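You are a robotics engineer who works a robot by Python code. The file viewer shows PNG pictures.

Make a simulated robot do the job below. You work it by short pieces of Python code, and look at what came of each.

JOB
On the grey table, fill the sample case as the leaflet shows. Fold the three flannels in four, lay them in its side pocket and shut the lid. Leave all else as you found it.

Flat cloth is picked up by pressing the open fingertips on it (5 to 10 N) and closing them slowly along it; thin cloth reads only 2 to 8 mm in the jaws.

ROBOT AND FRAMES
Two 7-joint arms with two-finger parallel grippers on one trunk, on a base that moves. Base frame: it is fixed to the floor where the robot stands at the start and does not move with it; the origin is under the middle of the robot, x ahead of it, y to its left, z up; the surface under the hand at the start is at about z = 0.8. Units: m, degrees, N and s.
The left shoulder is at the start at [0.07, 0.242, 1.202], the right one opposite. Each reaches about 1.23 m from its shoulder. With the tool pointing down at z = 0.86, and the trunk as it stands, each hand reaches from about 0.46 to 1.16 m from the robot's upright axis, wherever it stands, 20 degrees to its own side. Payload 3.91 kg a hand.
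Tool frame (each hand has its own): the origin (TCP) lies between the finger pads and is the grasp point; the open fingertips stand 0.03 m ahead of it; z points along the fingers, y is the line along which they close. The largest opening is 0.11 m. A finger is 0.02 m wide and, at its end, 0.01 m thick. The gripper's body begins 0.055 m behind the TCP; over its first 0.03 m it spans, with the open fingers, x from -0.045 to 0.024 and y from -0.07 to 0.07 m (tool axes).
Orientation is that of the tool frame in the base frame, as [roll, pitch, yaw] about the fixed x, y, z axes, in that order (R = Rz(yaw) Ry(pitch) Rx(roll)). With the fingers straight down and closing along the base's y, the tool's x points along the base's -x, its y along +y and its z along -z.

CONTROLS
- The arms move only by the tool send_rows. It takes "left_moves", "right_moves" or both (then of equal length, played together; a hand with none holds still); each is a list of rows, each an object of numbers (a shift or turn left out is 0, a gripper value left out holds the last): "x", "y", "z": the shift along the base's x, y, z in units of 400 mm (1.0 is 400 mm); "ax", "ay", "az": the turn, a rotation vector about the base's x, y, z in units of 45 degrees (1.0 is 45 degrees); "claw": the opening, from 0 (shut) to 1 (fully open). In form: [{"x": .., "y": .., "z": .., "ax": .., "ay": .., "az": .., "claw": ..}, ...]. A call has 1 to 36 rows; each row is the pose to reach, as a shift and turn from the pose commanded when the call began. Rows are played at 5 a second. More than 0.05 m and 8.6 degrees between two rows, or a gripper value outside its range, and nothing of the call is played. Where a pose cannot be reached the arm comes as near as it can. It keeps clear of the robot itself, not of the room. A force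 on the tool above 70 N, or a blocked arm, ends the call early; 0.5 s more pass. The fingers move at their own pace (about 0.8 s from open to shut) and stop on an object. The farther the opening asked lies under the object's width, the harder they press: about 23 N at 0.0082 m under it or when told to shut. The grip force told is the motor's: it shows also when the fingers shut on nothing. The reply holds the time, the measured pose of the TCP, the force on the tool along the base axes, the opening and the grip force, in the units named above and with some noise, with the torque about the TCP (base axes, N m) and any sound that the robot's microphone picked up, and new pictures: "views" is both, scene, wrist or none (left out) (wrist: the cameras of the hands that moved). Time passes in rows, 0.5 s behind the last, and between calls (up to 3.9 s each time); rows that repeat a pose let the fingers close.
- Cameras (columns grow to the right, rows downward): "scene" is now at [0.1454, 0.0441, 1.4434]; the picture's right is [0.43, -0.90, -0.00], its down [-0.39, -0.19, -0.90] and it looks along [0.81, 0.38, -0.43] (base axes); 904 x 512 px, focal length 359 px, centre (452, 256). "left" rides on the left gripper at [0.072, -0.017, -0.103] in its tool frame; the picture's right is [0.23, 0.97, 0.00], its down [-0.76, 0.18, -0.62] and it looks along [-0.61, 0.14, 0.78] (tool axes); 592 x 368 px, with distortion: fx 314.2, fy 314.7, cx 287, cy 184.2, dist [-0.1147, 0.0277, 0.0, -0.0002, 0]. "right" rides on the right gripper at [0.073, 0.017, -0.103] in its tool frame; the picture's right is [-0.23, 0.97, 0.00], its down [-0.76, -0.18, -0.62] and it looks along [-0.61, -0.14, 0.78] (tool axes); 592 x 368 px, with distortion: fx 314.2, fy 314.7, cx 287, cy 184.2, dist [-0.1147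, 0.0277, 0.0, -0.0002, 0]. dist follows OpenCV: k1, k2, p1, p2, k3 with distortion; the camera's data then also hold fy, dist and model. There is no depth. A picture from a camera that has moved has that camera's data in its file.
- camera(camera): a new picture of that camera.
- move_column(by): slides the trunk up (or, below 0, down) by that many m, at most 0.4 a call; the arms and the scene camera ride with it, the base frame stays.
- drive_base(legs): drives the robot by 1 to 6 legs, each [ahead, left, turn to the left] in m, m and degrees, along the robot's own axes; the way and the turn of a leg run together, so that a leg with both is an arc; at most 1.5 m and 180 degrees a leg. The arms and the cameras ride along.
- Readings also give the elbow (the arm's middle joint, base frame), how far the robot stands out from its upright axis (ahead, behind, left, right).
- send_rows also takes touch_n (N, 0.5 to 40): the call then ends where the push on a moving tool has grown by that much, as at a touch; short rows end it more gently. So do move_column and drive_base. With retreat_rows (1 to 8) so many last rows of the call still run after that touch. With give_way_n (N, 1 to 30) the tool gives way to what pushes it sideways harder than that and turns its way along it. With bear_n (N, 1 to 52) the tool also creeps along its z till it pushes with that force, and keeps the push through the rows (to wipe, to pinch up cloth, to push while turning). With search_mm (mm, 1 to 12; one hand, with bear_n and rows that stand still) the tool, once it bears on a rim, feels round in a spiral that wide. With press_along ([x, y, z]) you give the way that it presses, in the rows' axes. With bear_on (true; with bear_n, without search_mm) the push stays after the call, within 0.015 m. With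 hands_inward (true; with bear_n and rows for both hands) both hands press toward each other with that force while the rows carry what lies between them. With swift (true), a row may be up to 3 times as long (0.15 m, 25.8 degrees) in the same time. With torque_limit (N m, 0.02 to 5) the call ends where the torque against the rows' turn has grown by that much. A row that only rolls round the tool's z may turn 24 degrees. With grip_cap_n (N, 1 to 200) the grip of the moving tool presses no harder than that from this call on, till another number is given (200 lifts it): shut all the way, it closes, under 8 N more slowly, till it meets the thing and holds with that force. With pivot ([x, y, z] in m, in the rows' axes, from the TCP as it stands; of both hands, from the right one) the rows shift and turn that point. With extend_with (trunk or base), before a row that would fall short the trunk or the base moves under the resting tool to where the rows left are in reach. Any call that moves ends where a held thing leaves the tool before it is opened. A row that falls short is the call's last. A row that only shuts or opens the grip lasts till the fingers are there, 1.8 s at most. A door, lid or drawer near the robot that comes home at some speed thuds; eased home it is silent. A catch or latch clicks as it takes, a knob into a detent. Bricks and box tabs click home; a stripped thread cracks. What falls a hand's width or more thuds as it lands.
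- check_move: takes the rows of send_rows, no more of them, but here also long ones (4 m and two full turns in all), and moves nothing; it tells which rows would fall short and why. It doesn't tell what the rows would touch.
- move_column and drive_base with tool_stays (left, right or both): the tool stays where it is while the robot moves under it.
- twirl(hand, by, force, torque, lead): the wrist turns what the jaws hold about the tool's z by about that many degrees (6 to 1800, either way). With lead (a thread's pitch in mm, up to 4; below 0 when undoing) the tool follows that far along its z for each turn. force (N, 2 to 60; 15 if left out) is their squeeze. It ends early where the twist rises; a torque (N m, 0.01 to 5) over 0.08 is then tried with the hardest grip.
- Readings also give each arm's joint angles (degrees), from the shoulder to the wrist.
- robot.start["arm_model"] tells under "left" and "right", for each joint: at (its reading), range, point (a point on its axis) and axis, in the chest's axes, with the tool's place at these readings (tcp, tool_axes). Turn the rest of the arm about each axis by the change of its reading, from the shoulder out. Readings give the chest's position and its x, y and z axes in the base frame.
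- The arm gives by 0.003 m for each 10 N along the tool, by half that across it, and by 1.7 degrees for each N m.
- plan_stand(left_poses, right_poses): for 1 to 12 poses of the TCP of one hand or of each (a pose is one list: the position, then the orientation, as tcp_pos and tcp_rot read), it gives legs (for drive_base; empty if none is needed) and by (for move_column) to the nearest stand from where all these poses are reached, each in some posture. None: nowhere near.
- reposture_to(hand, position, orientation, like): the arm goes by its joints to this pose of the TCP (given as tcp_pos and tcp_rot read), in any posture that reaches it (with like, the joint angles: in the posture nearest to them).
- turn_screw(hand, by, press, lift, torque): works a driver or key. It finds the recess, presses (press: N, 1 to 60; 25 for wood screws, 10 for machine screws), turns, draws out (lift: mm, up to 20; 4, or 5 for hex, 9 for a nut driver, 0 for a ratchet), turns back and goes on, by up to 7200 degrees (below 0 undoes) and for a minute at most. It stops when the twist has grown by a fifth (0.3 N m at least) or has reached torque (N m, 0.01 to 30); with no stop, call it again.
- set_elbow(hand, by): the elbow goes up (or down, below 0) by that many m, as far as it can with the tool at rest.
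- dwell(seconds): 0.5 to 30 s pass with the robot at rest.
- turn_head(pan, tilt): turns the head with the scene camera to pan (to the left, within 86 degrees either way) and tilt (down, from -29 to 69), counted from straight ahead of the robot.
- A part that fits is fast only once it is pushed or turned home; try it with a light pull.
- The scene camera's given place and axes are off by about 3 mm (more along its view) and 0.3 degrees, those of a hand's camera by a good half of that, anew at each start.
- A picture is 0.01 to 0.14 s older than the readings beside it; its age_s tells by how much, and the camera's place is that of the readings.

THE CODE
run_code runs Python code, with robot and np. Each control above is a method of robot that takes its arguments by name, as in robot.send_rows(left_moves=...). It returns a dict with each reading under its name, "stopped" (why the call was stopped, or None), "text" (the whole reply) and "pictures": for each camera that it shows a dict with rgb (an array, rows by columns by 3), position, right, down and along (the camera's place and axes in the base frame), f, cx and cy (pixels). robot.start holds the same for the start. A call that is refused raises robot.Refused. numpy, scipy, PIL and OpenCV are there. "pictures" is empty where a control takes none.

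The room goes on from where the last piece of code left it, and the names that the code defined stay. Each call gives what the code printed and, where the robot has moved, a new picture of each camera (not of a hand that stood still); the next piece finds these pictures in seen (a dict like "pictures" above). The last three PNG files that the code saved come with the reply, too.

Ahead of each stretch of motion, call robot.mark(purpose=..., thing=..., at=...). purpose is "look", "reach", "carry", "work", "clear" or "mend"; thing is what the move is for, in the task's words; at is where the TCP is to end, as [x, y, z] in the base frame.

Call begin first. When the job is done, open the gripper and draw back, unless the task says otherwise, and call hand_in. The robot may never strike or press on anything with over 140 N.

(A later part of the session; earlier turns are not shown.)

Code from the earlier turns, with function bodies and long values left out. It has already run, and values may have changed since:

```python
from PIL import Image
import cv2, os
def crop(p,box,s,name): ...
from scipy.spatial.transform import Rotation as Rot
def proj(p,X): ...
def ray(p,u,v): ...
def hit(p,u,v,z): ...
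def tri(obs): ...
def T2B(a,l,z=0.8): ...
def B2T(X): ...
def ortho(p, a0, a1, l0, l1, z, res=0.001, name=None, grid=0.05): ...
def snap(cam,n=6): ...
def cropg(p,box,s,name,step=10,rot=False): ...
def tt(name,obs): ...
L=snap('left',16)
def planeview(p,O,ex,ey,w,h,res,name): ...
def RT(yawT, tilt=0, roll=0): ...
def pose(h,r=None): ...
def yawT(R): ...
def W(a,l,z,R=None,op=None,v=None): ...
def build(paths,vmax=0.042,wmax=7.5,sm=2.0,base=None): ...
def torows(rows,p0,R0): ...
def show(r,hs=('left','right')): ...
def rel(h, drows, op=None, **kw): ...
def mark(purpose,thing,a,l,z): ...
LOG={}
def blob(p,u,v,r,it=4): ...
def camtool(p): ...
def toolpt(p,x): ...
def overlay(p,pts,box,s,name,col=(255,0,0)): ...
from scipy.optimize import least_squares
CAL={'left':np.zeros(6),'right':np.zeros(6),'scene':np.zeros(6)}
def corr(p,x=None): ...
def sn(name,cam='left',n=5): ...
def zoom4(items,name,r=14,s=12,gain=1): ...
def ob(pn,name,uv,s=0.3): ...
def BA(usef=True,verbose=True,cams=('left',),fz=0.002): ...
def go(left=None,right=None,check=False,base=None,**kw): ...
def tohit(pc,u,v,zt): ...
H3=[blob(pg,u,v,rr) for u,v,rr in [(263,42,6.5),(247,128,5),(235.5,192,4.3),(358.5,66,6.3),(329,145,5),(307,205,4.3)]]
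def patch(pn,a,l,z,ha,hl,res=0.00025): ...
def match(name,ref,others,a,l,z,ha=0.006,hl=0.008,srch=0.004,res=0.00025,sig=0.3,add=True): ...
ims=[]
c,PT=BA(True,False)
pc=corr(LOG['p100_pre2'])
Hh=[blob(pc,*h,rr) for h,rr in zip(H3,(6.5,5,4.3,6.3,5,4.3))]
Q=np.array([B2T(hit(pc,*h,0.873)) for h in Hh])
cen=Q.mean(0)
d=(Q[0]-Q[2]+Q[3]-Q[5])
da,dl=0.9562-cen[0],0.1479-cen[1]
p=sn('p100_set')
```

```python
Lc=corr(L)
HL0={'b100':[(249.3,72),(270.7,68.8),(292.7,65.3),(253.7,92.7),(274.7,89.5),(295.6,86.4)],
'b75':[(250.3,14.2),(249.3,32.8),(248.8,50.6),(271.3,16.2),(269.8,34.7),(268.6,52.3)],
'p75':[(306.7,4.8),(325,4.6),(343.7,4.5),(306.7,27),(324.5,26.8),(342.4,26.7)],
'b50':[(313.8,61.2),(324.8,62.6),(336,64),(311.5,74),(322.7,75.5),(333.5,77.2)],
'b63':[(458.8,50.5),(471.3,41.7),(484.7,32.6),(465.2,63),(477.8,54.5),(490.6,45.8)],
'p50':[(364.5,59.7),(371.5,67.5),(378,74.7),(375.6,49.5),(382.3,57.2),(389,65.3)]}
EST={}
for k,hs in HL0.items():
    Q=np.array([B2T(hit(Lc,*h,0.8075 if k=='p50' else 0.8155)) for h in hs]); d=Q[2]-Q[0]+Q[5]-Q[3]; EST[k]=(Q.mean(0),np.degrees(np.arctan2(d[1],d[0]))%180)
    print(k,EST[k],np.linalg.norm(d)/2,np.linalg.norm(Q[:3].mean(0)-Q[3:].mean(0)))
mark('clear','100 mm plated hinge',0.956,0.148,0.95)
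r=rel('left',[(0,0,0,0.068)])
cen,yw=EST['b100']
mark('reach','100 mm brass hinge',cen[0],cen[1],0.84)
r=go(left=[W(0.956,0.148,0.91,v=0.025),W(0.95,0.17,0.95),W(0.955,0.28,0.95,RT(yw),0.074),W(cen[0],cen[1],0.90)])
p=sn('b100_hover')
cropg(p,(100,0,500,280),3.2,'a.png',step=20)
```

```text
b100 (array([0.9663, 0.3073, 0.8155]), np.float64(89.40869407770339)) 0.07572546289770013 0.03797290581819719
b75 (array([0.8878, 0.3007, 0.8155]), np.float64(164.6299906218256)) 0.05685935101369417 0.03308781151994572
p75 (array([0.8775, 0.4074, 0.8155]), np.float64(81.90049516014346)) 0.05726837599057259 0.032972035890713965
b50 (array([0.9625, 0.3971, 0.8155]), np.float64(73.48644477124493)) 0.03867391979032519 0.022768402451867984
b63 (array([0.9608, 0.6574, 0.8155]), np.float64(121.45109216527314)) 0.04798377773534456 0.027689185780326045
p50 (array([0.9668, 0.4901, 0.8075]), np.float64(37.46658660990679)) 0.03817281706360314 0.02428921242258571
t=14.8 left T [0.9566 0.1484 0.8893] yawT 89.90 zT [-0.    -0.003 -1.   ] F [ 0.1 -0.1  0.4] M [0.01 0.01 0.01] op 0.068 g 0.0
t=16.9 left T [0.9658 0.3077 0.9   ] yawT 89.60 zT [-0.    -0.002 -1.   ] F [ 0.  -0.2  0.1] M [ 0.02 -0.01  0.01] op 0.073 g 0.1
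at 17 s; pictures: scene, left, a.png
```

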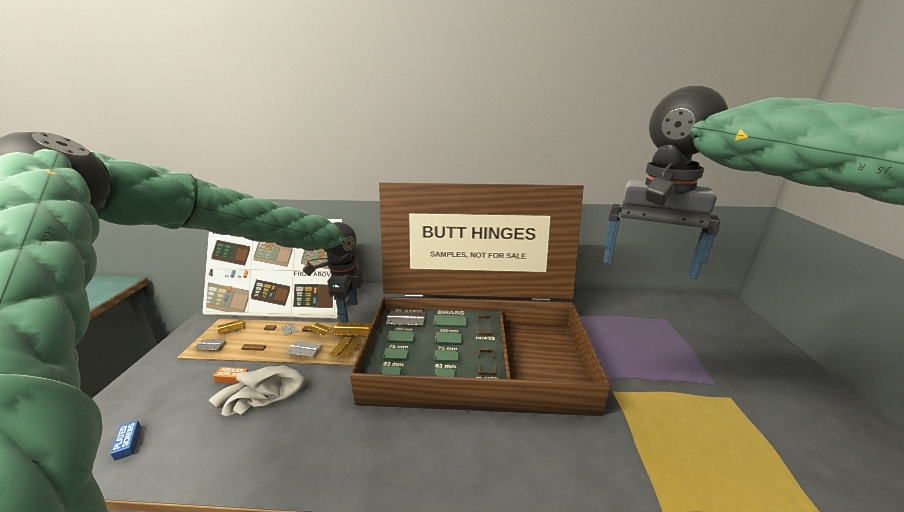

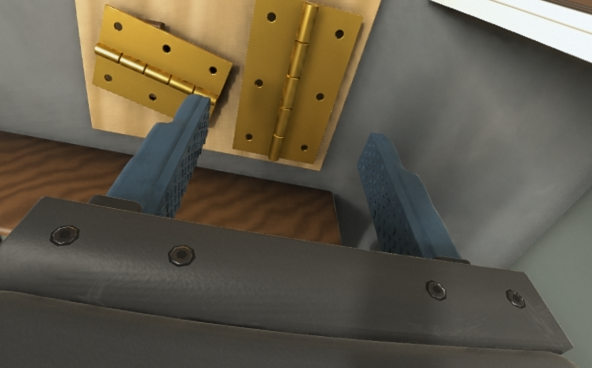

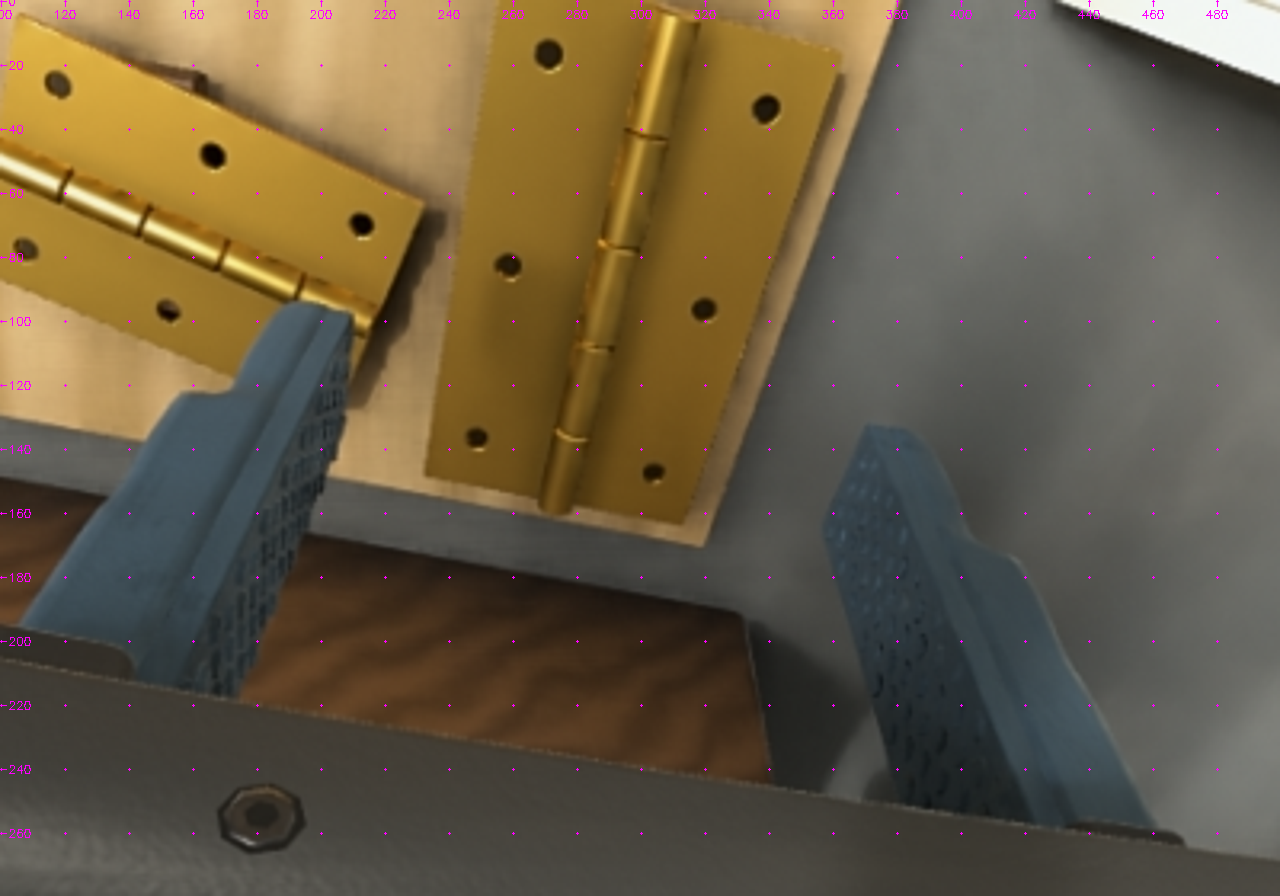

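```python
DIM={'100':(0.076,0.0382,0.058),'75':(0.057,0.033,0.050),'63':(0.048,0.0277,0.042),'50':(0.038,0.0238,0.036)}
def model(sz):
    sx,sy,_=DIM[sz]; return np.array([[x*sx/2,y*sy/2,0] for y in (-1,1) for x in (1,0,-1)])
def hmat(yaw,rx=0,ry=0): return RT(yaw)*Rot.from_euler('xy',[rx,ry],degrees=True)
def fit_hinge(obs,sz,c0,yaw0,free=(0,1,2,3),zprior=None):
    # obs: list of (picname, idx, u, v)
    M=model(sz); x0=np.array([c0[0],c0[1],c0[2],yaw0,0,0],float); free=list(free)
    PC={o[0]:corr(LOG[o[0]]) for o in obs}
    def res(y):
        x=x0.copy(); x[free]=y; X=T2B(*x[:3])+hmat(*x[3:]).apply(M)
        r=[proj(PC[pn],X[i])-[u,v] for pn,i,u,v in obs]; return np.concatenate(r)
    s=least_squares(res,x0[free],x_scale=np.array([.001,.001,.001,1,1,1])[free]); x=x0.copy(); x[free]=s.x
    print(sz,'fit',x,'rms %.2f'%np.sqrt(np.mean(s.fun**2))); return x
def autoholes(pn,sz,x,idx=range(6),rad=0.0022):
    pc=corr(LOG[pn]); X=T2B(*x[:3])+hmat(*x[3:]).apply(model(sz)); o=[]
    for i in idx:
        uv=proj(pc,X[i]); r=rad*314/((X[i]-pc['position'])@pc['along'])
        o.append((pn,i,*blob(pc,*uv,r)))
    return o
p=LOG['b100_hover']
o=[('b100_hover',i,*blob(p,u,v,4)) for i,(u,v) in enumerate([(271,16.5),(258.5,82.5),(248.5,136),(339,33.5),(319.5,96),(304,147)])]
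xb100=fit_hinge(o,'100',EST['b100'][0],89.4); fit_hinge(o,'100',EST['b100'][0],89.4,range(6))
for (pn,i,u,v),h in zip(o,[HL0['b100'][k] for k in (2,1,0,5,4,3)]): ob(pn,f'b100h{i}',(u,v)); ob('L0',f'b100h{i}',blob(L,*h,1.5),0.4)
o=[('b100_hover',i,*blob(p,u,v,3.8)) for i,(u,v) in [(3,(117.5,26)),(4,(166,48)),(5,(212.5,69.5)),(0,(107.5,77.5)),(1,(152,96.5))]]
xb75=fit_hinge(o,'75',EST['b75'][0],164.6); fit_hinge(o,'75',EST['b75'][0],164.6,range(6))
for (pn,i,u,v) in o: ob(pn,f'b75h{i}',(u,v)); ob('L0',f'b75h{i}',blob(L,*HL0['b75'][i],1.5),0.4)
c,PT=BA(True,False); print({k:v for k,v in PT.items() if k[0]=='b'})
```

```text
100 fit [ 0.9668  0.3068  0.8151 89.6561  0.      0.    ] rms 0.07
100 fit [ 0.9668  0.3068  0.8152 89.6465  0.1755  0.1075] rms 0.06
75 fit [  0.8881   0.3005   0.8159 165.0579   0.       0.    ] rms 0.13
75 fit [  0.888    0.3004   0.8156 165.0621   0.5453  -0.    ] rms 0.10
left dt mm [-0.3937 -0.5933  5.6288] +- [0.316  1.0827 1.8638] dr deg [ 0.0627 -0.128  -0.1075] +- [0.0952 0.1043 0.0701]
finger [0.0095 0.0291 0.0005] cost 6.863648800591829
{'b100h0': array([0.9479, 0.3453, 0.8166]), 'b100h1': array([0.9477, 0.3076, 0.8164]), 'b100h2': array([0.9474, 0.2693, 0.8158]), 'b100h3': array([0.9859, 0.345 , 0.8161]), 'b100h4': array([0.9854, 0.3076, 0.8172]), 'b100h5': array([0.9855, 0.2691, 0.8154]), 'b75h0': array([0.8564, 0.2922, 0.816 ]), 'b75h1': array([0.8837, 0.2846, 0.8161]), 'b75h3': array([0.865 , 0.324 , 0.8162]), 'b75h4': array([0.8924, 0.3166, 0.8161]), 'b75h5': array([0.9198, 0.3093, 0.8157])}
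at 17 s; pictures: none, as the robot has not moved
```

```python
CAL['left']=c['left']
x=xb75
mark('reach','75 mm brass hinge',x[0],x[1],0.8405)
r=go(left=[W(x[0],x[1],0.875,RT(x[3]),0.064),W(x[0],x[1],0.8408,v=0.015)])
p=sn('b75_low')
xx=fit_hinge(autoholes('b75_low','75',x),'75',x[:3],x[3])
def intool(pn,x):
    t,R=LOG[pn]['pose']; return R.inv().apply(T2B(*x[:3])-t), x[3]-yawT(R)
print(intool('b75_low',xx))
off=intool('b75_low',xx)
if abs(off[0][1])<0.003 and 0.022<off[0][2]<0.028:
    r=rel('left',[(0,0,0,0.040)])
    p=sn('b75_grip')
    xx=fit_hinge(autoholes('b75_grip','75',xx),'75',xx[:3],xx[3],range(6)); print(intool('b75_grip',xx))
```

```text
t=20.2 left T [0.8885 0.2998 0.8409] yawT 164.80 zT [-0.002 -0.001 -1.   ] F [-0.1  0.2  0.4] M [-0.02 -0.01  0.01] op 0.064 g 0.0
75 fit [  0.8886   0.3011   0.8154 164.9865   0.       0.    ] rms 0.08
(array([0.0001, 0.0013, 0.0255]), np.float64(0.18648788983475129))
t=21.3 left T [0.8882 0.3    0.8412] yawT 164.80 zT [-0.    -0.002 -1.   ] F [-0.2  0.6  1.4] M [ 0.06 -0.02  0.  ] op 0.0498 g 13.5
75 fit [  0.8884   0.3      0.8152 164.8333   0.4178   0.3138] rms 0.05
(array([-0.0001,  0.0001,  0.026 ]), np.float64(0.03329807644752236))
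at 21 s; pictures: scene, left
```

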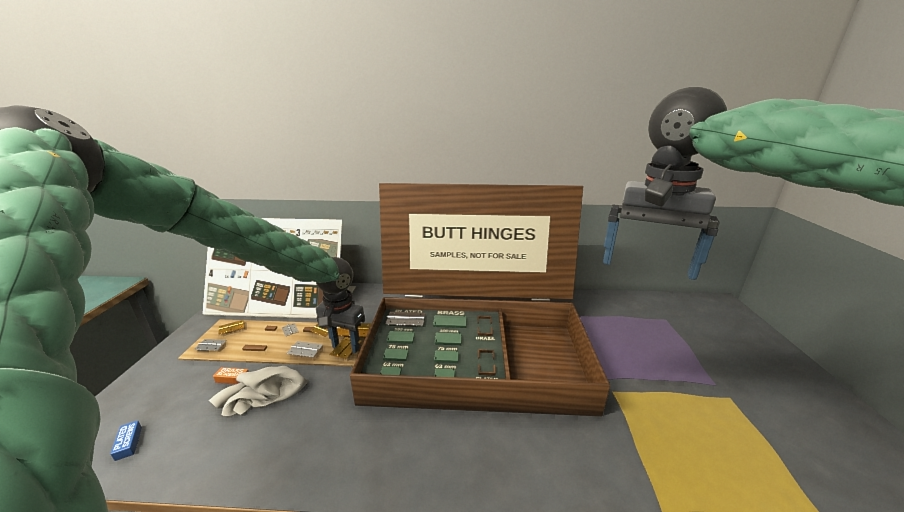

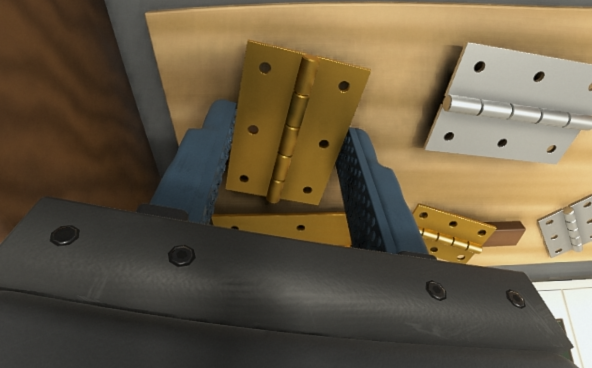

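```python
mark('carry','75 mm brass hinge',0.882,0.027,0.889)
r=go(left=[W(0.888,0.303,0.87,v=0.025),W(0.875,0.30,0.945,RT(150)),W(0.83,0.15,0.955,RT(110)),W(0.805,0.025,0.94,RT(89.7))])
p=sn('b75_pre',n=8)
cropg(p,(100,0,560,270),3,'a.png',step=20)
```

```text
t=24.6 left T [0.8045 0.024  0.9397] yawT 89.60 zT [-0.    -0.002 -1.   ] F [-0.3  0.  -0.6] M [-0.01 -0.04  0.01] op 0.0498 g 14.0
at 25 s; pictures: scene, left, a.png
```

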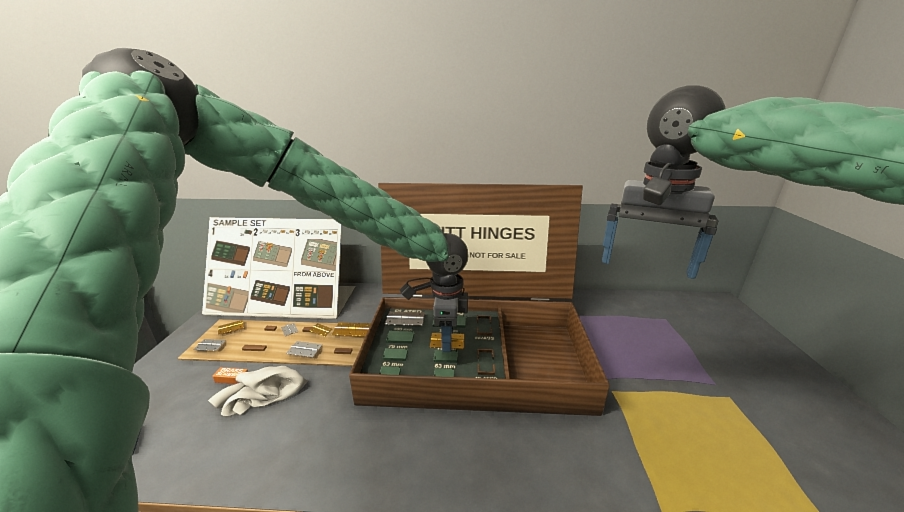

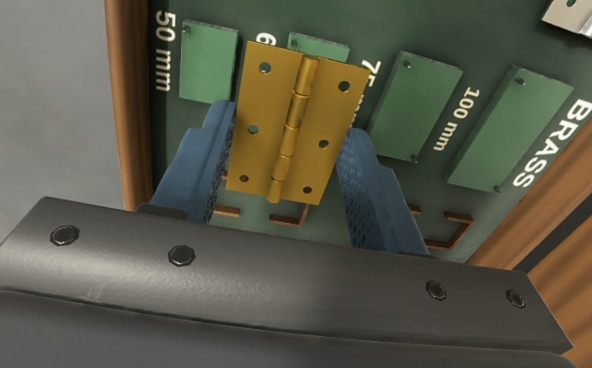

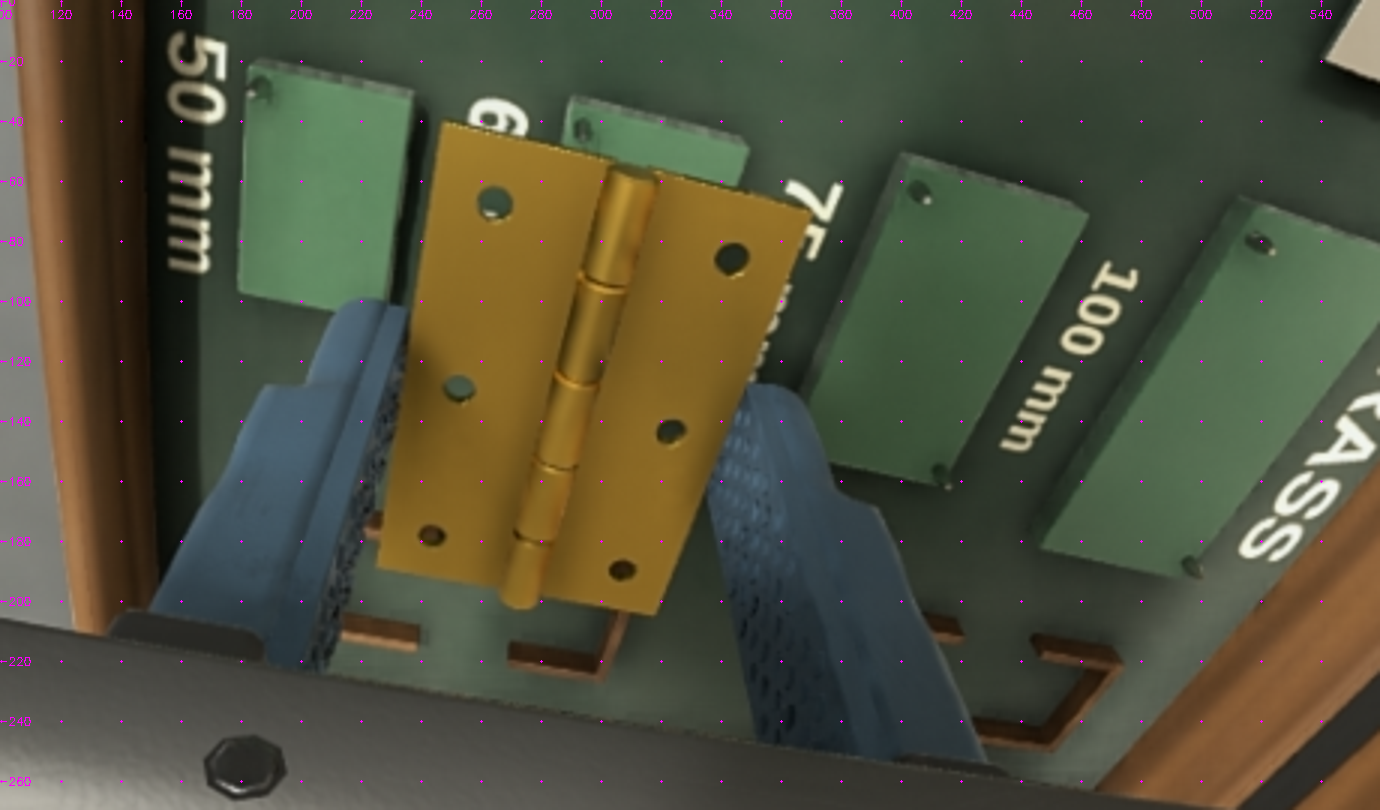

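```python
p=LOG['b75_pre']
zoom4([(p,405.5,63),(p,413,157),(p,518.5,80),(p,496,188),(p,294,42.5),(p,186,28.5),(p,462,71),(p,447,182)],'a.png',r=10,s=16,gain=1.6)
ortho(corr(p),0.72,1.03,-0.13,0.12,0.862,0.0003,'b.png',0.02)
match('tB100','b75_pre',['L0'],0.918,0.03,0.854,0.006,0.022,sig=0.4)
match('tB50','b75_pre',['p100_pre'],0.729,0.035,0.854,0.005,0.018,sig=0.4)
```

```text
tB100 L0 score 0.77 shift mm 1.18 -0.27
tB50 p100_pre score 0.97 shift mm 0.02 -0.50
at 25 s; pictures: a.png, b.png
```

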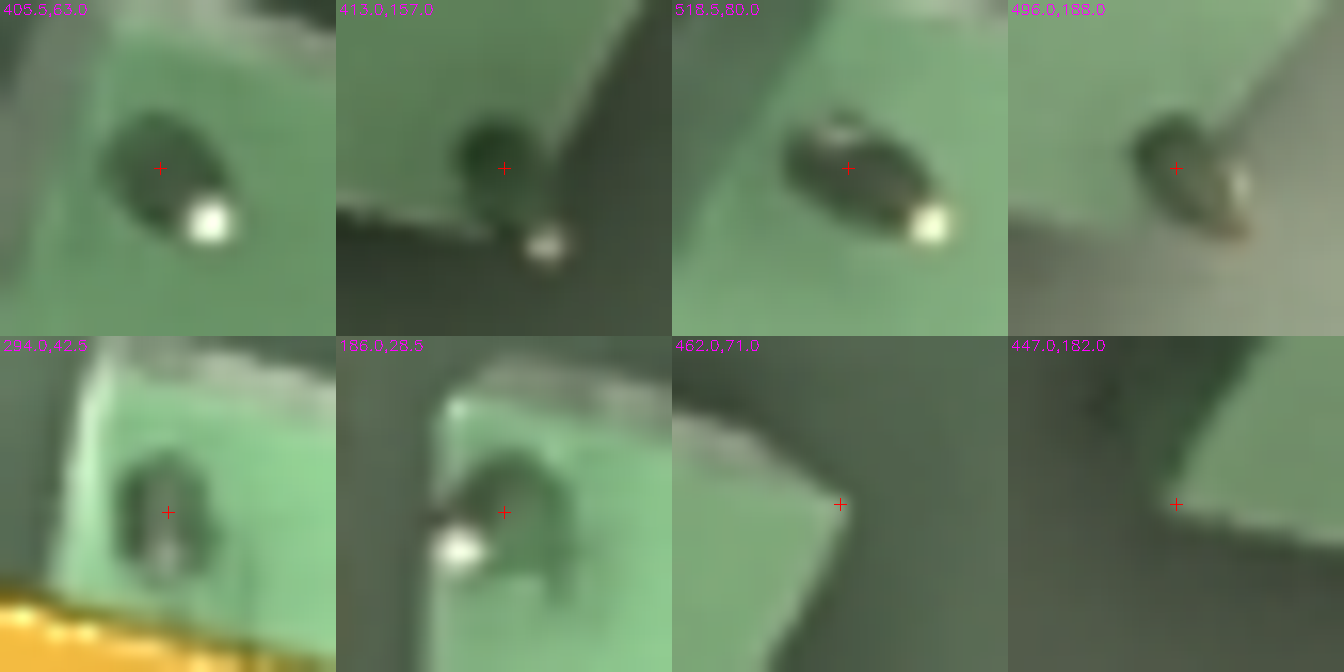

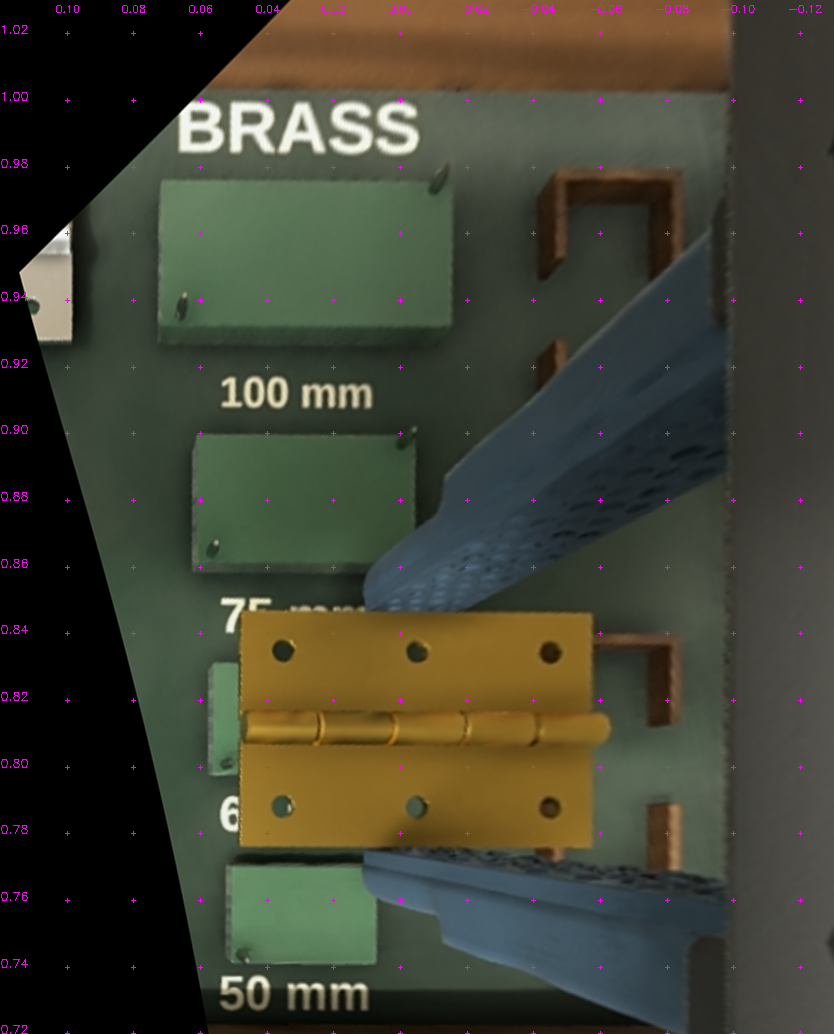

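```python
pc=corr(p)
def pins(pc,A,B,sz,At=None,Bt=None,zs=(0.861,0.862,0.863)):
    sx,sy,_=DIM[sz]
    for z in zs:
        a=B2T(hit(pc,*A,z));b=B2T(hit(pc,*B,z)); d=a-b
        s=f'{sz} z={z} centre {(a+b)/2} len {np.linalg.norm(d):.4f} (want {np.hypot(sx,sy):.4f}) yaw {np.degrees(np.arctan2(d[1],d[0])-np.arctan2(sy,sx)):.2f}'
        if At: at=B2T(hit(pc,*At,z+.0055));bt=B2T(hit(pc,*Bt,z+.0055)); s+=f' tips {(at+bt)/2} {np.linalg.norm(at-bt):.4f}'
        print(s)
pins(pc,(405.4,62.7),(412.6,156.4),'75',(408.6,66.4),(415.6,161.8))
pins(pc,(517.8,79.4),(495.8,187.2),'100',(523.7,83.6),(500,192))
pins(corr(LOG['p100_pre']),(424.4,51.4),(421.4,169.2),'100',(428.8,54.8),(424.4,174.6))
print('63',B2T(hit(pc,293.8,41.8,.862))+[0.0277/2,-0.024,0],'50',B2T(hit(pc,186.5,28.3,.862))+[0.0238/2,-0.019,0])
def heldguess(pn,prev):
    t,R=LOG[pn]['pose']; return np.r_[B2T(t+R.apply(prev[0])),yawT(R)+prev[1],0,0]
g=heldguess('b75_pre',intool('b75_grip',xx)); xh=fit_hinge(autoholes('b75_pre','75',g),'75',g[:3],g[3]); print(intool('b75_pre',xh))
```

```text
75 z=0.861 centre [0.8814 0.0277 0.861 ] len 0.0662 (want 0.0659) yaw 89.52 tips [0.8818 0.0273 0.8665] 0.0666
75 z=0.862 centre [0.8809 0.0281 0.862 ] len 0.0658 (want 0.0659) yaw 89.52 tips [0.8813 0.0277 0.8675] 0.0662
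75 z=0.863 centre [0.8803 0.0285 0.863 ] len 0.0654 (want 0.0659) yaw 89.52 tips [0.8808 0.0281 0.8685] 0.0658
100 z=0.861 centre [0.9561 0.0273 0.861 ] len 0.0859 (want 0.0851) yaw 89.71 tips [0.9567 0.0271 0.8665] 0.0856
100 z=0.862 centre [0.9552 0.0277 0.862 ] len 0.0854 (want 0.0851) yaw 89.71 tips [0.9558 0.0275 0.8675] 0.0851
100 z=0.863 centre [0.9542 0.0281 0.863 ] len 0.0849 (want 0.0851) yaw 89.71 tips [0.9548 0.0279 0.8685] 0.0846
100 z=0.861 centre [0.9567 0.148  0.861 ] len 0.0858 (want 0.0851) yaw 89.70 tips [0.9574 0.1475 0.8665] 0.0863
100 z=0.862 centre [0.9561 0.1483 0.862 ] len 0.0853 (want 0.0851) yaw 89.70 tips [0.9568 0.1479 0.8675] 0.0858
100 z=0.863 centre [0.9555 0.1487 0.863 ] len 0.0849 (want 0.0851) yaw 89.70 tips [0.9562 0.1483 0.8685] 0.0853
63 [0.8148 0.0287 0.862 ] 50 [0.7555 0.0286 0.862 ]
75 fit [ 0.804   0.0245  0.9151 89.7869  0.      0.    ] rms 1.72
(array([ 0.0005, -0.0006,  0.0246]), np.float64(0.1869347248173625))
at 25 s; pictures: none, as the robot has not moved
```

```python
def blob(p,u,v,r,it=4):
    im=p['rgb'].astype(float); H,Wd=im.shape[:2]
    for k in range(it):
        x0,x1=max(0,int(u-2.2*r-2)),min(Wd,int(u+2.2*r+3)); y0,y1=max(0,int(v-2.2*r-2)),min(H,int(v+2.2*r+3))
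        X,Y=np.meshgrid(np.arange(x0,x1),np.arange(y0,y1)); d=np.hypot(X-u,Y-v); g=im[y0:y1,x0:x1]
        ring=(d>r*1.3+0.7)&(d<r*1.7+1.7); bg=np.median(g[ring],0)
        dark=np.clip(bg.mean()-g.mean(2),0,None)
        ch=g/(g.sum(2,keepdims=True)+30)-bg/(bg.sum()+30); col=np.linalg.norm(ch,axis=2)*bg.mean()*3
        w=np.maximum(dark,col)*(d<r*1.3+0.7); m=np.percentile(w[d<r*.8],40)+1e-6
        w=np.clip((w/m-0.3)/0.4,0,1)
        u,v=(w*X).sum()/w.sum(),(w*Y).sum()/w.sum()
    return np.array([u,v])
def shiftchk(pa,pb,uvs,r=9):
    out=[]
    for u,v in uvs:
        u,v=int(round(u)),int(round(v))
        f=lambda p,k:cv2.resize(p['rgb'][v-k:v+k+1,u-k:u+k+1].astype(np.float32).mean(2),None,fx=4,fy=4,interpolation=cv2.INTER_CUBIC)
        m=cv2.matchTemplate(f(LOG[pb],r+4),f(LOG[pa],r),cv2.TM_CCOEFF_NORMED); y,x=np.unravel_index(m.argmax(),m.shape); out.append(((x-16)/4,(y-16)/4,round(float(m.max()),2)))
    return out
xh=fit_hinge(autoholes('b75_pre','75',g),'75',g[:3],g[3]); print(intool('b75_pre',xh))
print(np.array([o[2:] for o in autoholes('b75_pre','75',g)])-np.array([o[2:] for o in autoholes('b75_grip','75',xx)]))
PAD={'b100':(0.9554,0.0278),'b75':(0.881,0.0281),'b63':(0.8148,0.0286),'b50':(0.7555,0.0288),'p75':(0.8816,0.1484),'p63':(0.8154,0.1487),'p50':(0.7561,0.149)}
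a,l=PAD['b75']
r=go(left=[W(a-0.01,l,0.918,RT(89.65)),W(a,l,0.908,v=0.02),W(a,l,0.899,v=0.012)],vmax=0.035)
p=sn('b75_pre2',n=8)
g=heldguess('b75_pre2',intool('b75_grip',xx)); xh=fit_hinge(autoholes('b75_pre2','75',g),'75',g[:3],g[3]); print(intool('b75_pre2',xh))
match('tB100b','b75_pre2',['b75_pre'],0.918,0.04,0.854,0.005,0.011,add=False)
match('tBR','b75_pre2',['b75_pre'],1.003,0.045,0.854,0.008,0.015,add=False)
match('tB75','b75_pre2',['b75_pre'],0.849,0.048,0.854,0.005,0.006,add=False)
ortho(corr(p),0.72,1.03,-0.13,0.12,0.854,0.0004,'b.png',0.02)
```

```text
75 fit [ 0.8046  0.0238  0.9134 89.7078  0.      0.    ] rms 0.16
(array([-0.0002,  0.    ,  0.0263]), np.float64(0.10779924092798865))
[[-0.0512  0.0367]
 [-0.4764  0.0405]
 [-0.0183 -0.0392]
 [-0.1377  0.1814]
 [-0.4371 -0.2096]
 [-0.074   0.1413]]
t=26.1 left T [0.882  0.0293 0.8988] yawT 89.70 zT [-0.002 -0.002 -1.   ] F [-0.1 -0.2 -0.5] M [ 0.03 -0.01  0.01] op 0.0498 g 13.8
75 fit [ 0.8821  0.0291  0.8725 89.8192  0.      0.    ] rms 0.13
(array([-0.0002,  0.0002,  0.0263]), np.float64(0.11922774527950253))
tB100b b75_pre score 0.87 shift mm -0.75 0.50
tBR b75_pre score 0.99 shift mm -0.96 0.56
tB75 b75_pre score 0.95 shift mm -0.34 0.45
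at 26 s; pictures: scene, left, b.png
```

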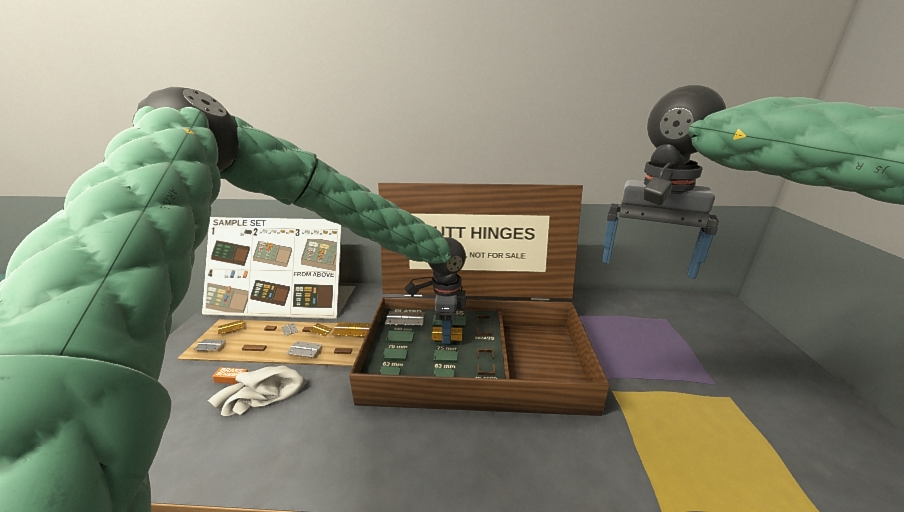

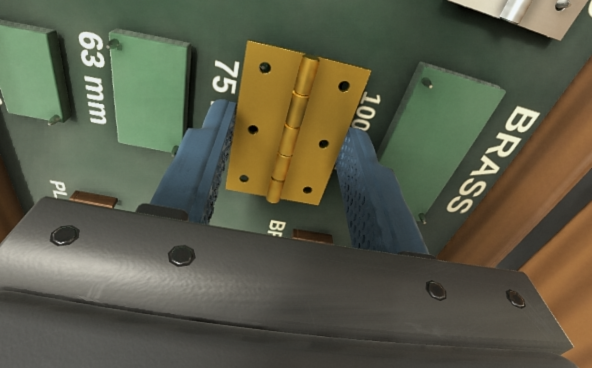

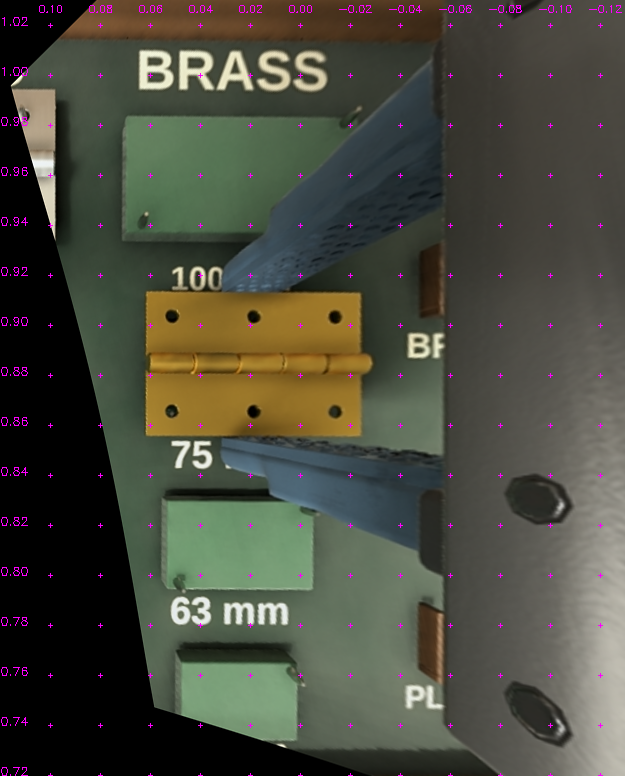

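```python
def seat(name,sz,xh,target,zseat=0.8893):
    da,dl=target[0]-xh[0],target[1]-xh[1]; z0=pose('left')[0][2]; D=zseat-0.003-z0
    n=max(3,int(round(-D/0.0022)))
    print('corr',da,dl)
    r=rel('left',[(da,dl,D*(i+1)/n) for i in range(n)],touch_n=6)
    p=sn(name+'_set'); pc=corr(p)
    g=heldguess(name+'_set',intool(name+'_pre2',xh)); X=T2B(*g[:3])+hmat(g[3]).apply(model(sz))
    zoom4([(p,*proj(pc,X[i])) for i in (0,3,5,2)],'b.png',r=10,s=16,gain=1.4)
    return r
r=seat('b75','75',xh,(0.8815,0.0277))
```

```text
corr -0.0006046833413488883 -0.0013705448656701584
STOPPED: stopped in row 6 (left hand): the force on the tool changed by as much as was asked; the commanded pose now lies on the row's line, as far along as the tool got
t=28.2 left T [0.8817 0.0276 0.8902] yawT 89.70 zT [-0.002 -0.002 -1.   ] F [-1.2 -0.5  0.3] M [ 0.01 -0.02 -0.03] op 0.0498 g 14.2
at 28 s; pictures: scene, left, b.png
```

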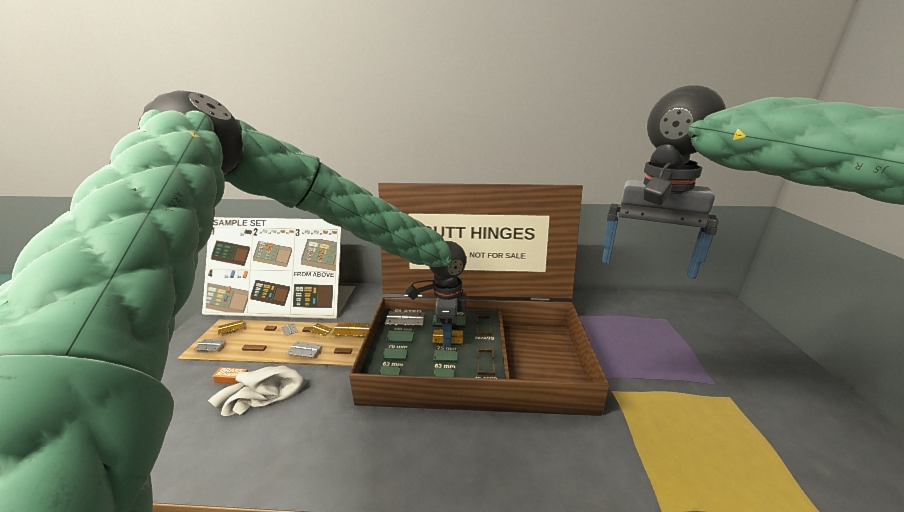

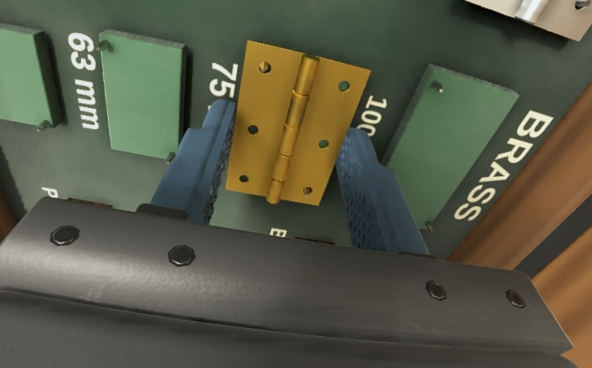

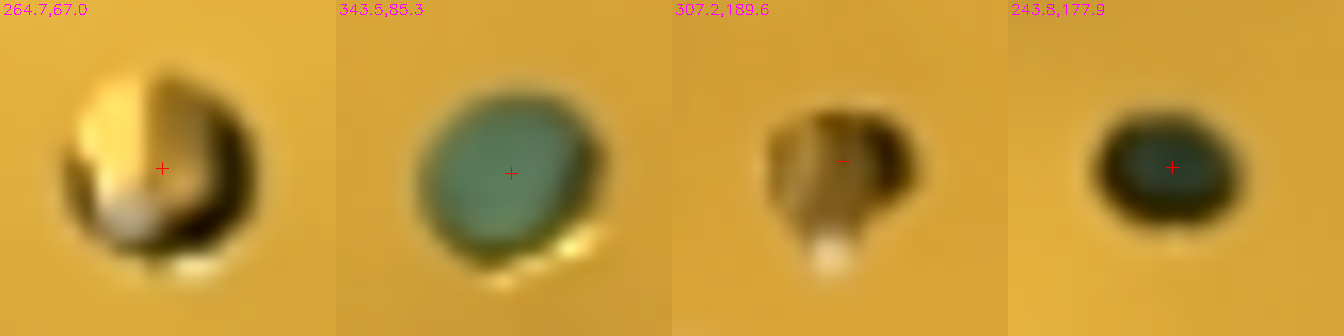

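```python
def grab(name,sz,x,w=None):
    p=sn(name+'_low')
    xx=fit_hinge(autoholes(name+'_low',sz,x),sz,x[:3],x[3]); off=intool(name+'_low',xx); print(off)
    if abs(off[0][1])<0.003 and 0.022<off[0][2]<0.0285 and abs(off[1])<3:
        rel('left',[(0,0,0,DIM[sz][2]-0.010)])
        p=sn(name+'_grip')
        xx=fit_hinge(autoholes(name+'_grip',sz,xx),sz,xx[:3],xx[3],range(6)); HELD[name]=intool(name+'_grip',xx); print(HELD[name])
        return True
    return False
HELD={}
mark('clear','75 mm brass hinge',0.882,0.028,0.95)
r=rel('left',[(0,0,0,0.059)])
x=xb100
mark('reach','100 mm brass hinge',x[0],x[1],0.8408)
r=go(left=[W(0.8817,0.028,0.91,v=0.025),W(0.895,0.07,0.95),W(0.95,0.29,0.95,RT(x[3]),0.072),W(x[0],x[1],0.90),W(x[0],x[1],0.865,v=0.03),W(x[0],x[1],0.8408,v=0.015)])
ok=grab('b100','100',x)
```

```text
t=28.7 left T [0.8813 0.0279 0.8891] yawT 89.70 zT [-0.003 -0.002 -1.   ] F [-0.4 -0.4  0.3] M [ 0.05 -0.04  0.01] op 0.0587 g 0.0
t=32.0 left T [0.9669 0.3058 0.841 ] yawT 89.40 zT [ 0.003 -0.004 -1.   ] F [-0.1 -0.5  0.4] M [ 0.07 -0.02  0.01] op 0.0717 g 0.1
100 fit [ 0.9661  0.3042  0.8155 89.6042  0.      0.    ] rms 0.18
(array([-0.0015, -0.0009,  0.0255]), np.float64(0.20419635840886485))
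t=33.1 left T [0.9668 0.306  0.8411] yawT 89.40 zT [-0.002  0.002 -1.   ] F [-1.1 -0.3  0.7] M [ 0.04 -0.07  0.01] op 0.058 g 14.0
100 fit [ 0.9669  0.3045  0.8152 89.6337 -0.1014  0.1652] rms 0.08
(array([-0.0016,  0.0001,  0.0259]), np.float64(0.2337096642741443))
at 33 s; pictures: scene, left
```

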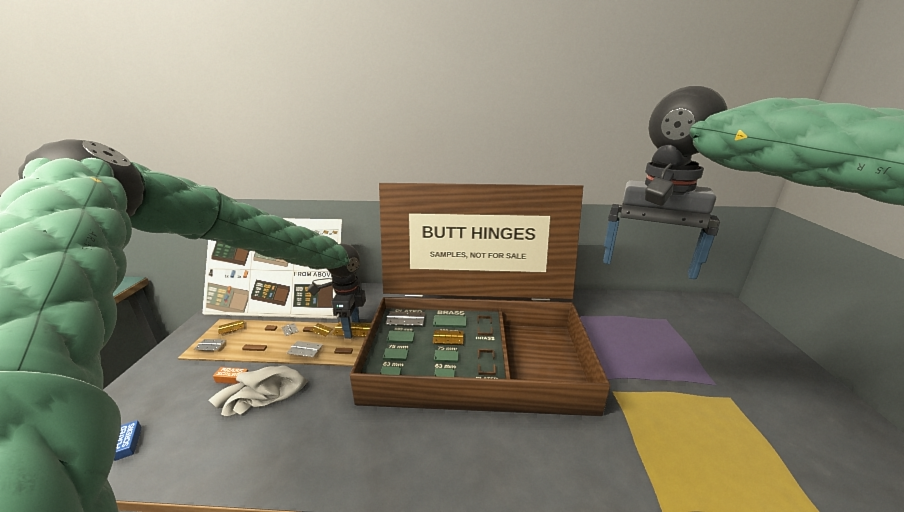

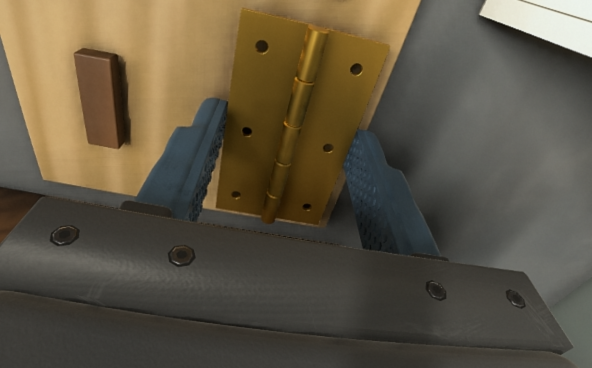

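```python
def over(name,sz,via):
    a,l=PAD[name]; off,dy=HELD[name]; R=RT(89.68-dy); o=B2T(R.apply(off)); ta,tl=a-o[0],l-o[1]; zs=0.8637+off[2]
    mark('carry',f"{sz} mm {'brass' if name[0]=='b' else 'plated'} hinge",ta,tl,zs)
    go(left=via+[W(ta-0.003,tl+0.02,0.94,R),W(ta,tl,0.915,v=0.025),W(ta,tl,zs+0.0095,v=0.012)])
    p=sn(name+'_pre2',n=8)
    g=heldguess(name+'_pre2',HELD[name]); xh=fit_hinge(autoholes(name+'_pre2',sz,g),sz,g[:3],g[3]); print(intool(name+'_pre2',xh))
    ortho(corr(p),a-0.12,min(1.03,a+0.15),l-0.1,l+0.1,0.854,0.0004,'b.png',0.02)
    return xh
xh=over('b100','100',[W(0.9668,0.306,0.87,v=0.025),W(0.952,0.30,0.945),W(0.945,0.2,0.955)])
q=LOG['b75_pre2']
zoom4([(q,426,82),(q,422,218),(q,113,43),(q,176,149),(q,54,120)],'a.png',r=10,s=16,gain=1.6)
```

```text
t=36.4 left T [0.9552 0.0294 0.8988] yawT 89.40 zT [-0.002  0.    -1.   ] F [-0.1 -0.2 -1.1] M [ 0.03 -0.01  0.  ] op 0.058 g 13.2
100 fit [ 0.955   0.0277  0.8728 89.6044  0.      0.    ] rms 0.07
(array([-0.0017, -0.0001,  0.026 ]), np.float64(0.20438376865537577))
at 36 s; pictures: scene, left, b.png, a.png
```

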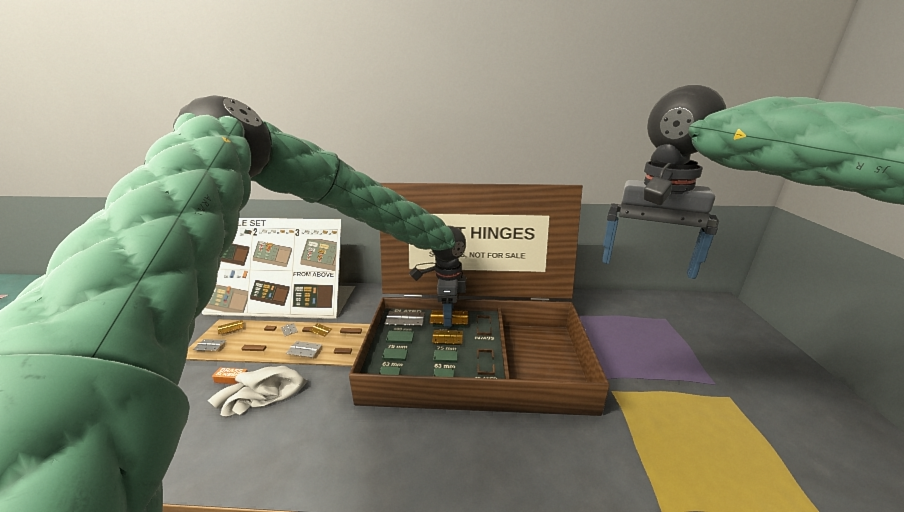

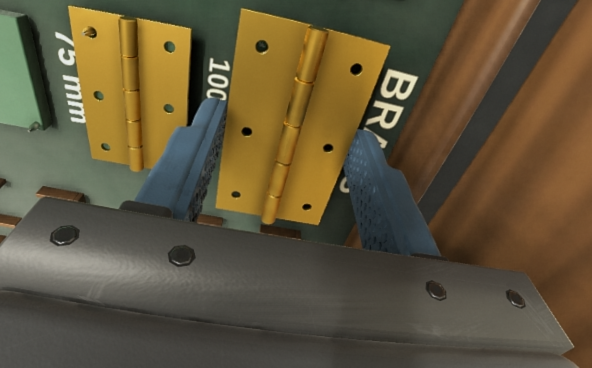

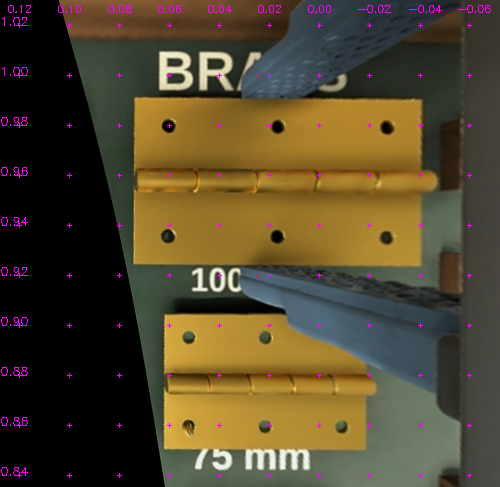

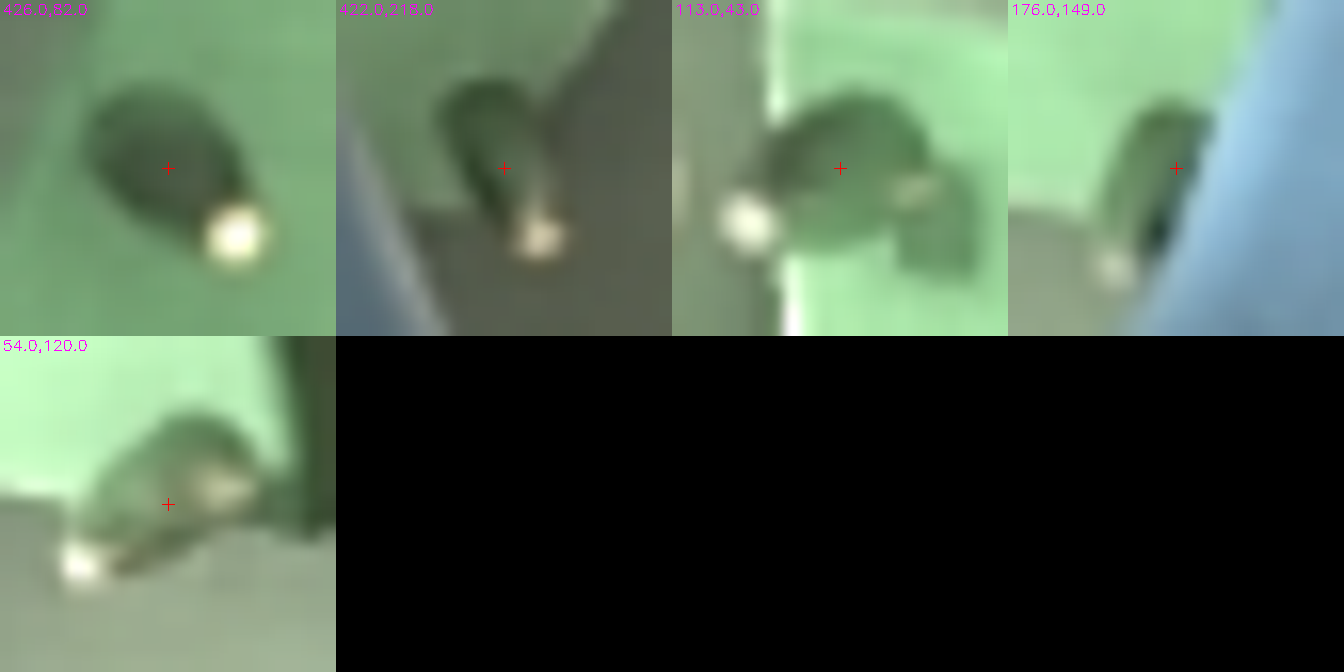

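```python
qc=corr(LOG['b75_pre2'])
pins(qc,(424.9,80.7),(420.8,215.2),'100',(430.2,86.2),(424.2,222.2))
pins(qc,(114.1,42.5),(175.5,148),'63',(107.3,46.2),(172,155.2))
match('x','b75_pre2',['b100_pre2'],0.9185,0.043,0.854,0.004,0.009,add=False)
match('x','b75_pre2',['b100_pre2'],1.003,0.05,0.854,0.008,0.014,add=False)
match('x','b75_pre2',['b100_pre2'],0.848,0.044,0.854,0.004,0.009,add=False)
x75=fit_hinge(autoholes('b100_pre2','75',np.array([0.881,0.028,0.8637,89.7,0,0]),(1,2,3,4)),'75',(0.881,0.028,0.8637),89.7)
print(xh)
```

```text
100 z=0.861 centre [0.9563 0.0265 0.861 ] len 0.0864 (want 0.0851) yaw 89.69 tips [0.9569 0.0261 0.8665] 0.0865
100 z=0.862 centre [0.9556 0.027  0.862 ] len 0.0857 (want 0.0851) yaw 89.69 tips [0.9562 0.0267 0.8675] 0.0858
100 z=0.863 centre [0.9549 0.0275 0.863 ] len 0.0851 (want 0.0851) yaw 89.69 tips [0.9555 0.0272 0.8685] 0.0851
63 z=0.861 centre [0.8142 0.0273 0.861 ] len 0.0558 (want 0.0554) yaw 89.86 tips [0.8139 0.0268 0.8665] 0.0565
63 z=0.862 centre [0.8146 0.0278 0.862 ] len 0.0554 (want 0.0554) yaw 89.86 tips [0.8143 0.0273 0.8675] 0.0561
63 z=0.863 centre [0.815  0.0283 0.863 ] len 0.0550 (want 0.0554) yaw 89.86 tips [0.8147 0.0279 0.8685] 0.0556
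x b100_pre2 score 0.93 shift mm -0.45 -0.12
x b100_pre2 score 0.98 shift mm -0.37 -0.11
x b100_pre2 score 0.93 shift mm -0.53 -0.14
75 fit [ 0.8816  0.0273  0.8642 89.7233  0.      0.    ] rms 0.08
[ 0.955   0.0277  0.8728 89.6044  0.      0.    ]
at 36 s; pictures: none, as the robot has not moved
```

```python
r=seat('b100','100',xh,(0.9553,0.0271))
```

```text
corr 0.0002551210783856561 -0.0006036309924578008
STOPPED: stopped in row 6 (left hand): the force on the tool changed by as much as was asked; the commanded pose now lies on the row's line, as far along as the tool got
t=38.4 left T [0.9557 0.0287 0.8901] yawT 89.40 zT [-0.002  0.    -1.   ] F [-0.5  0.3  0.4] M [-0.04 -0.02  0.03] op 0.058 g 14.0
at 38 s; pictures: scene, left, b.png
```

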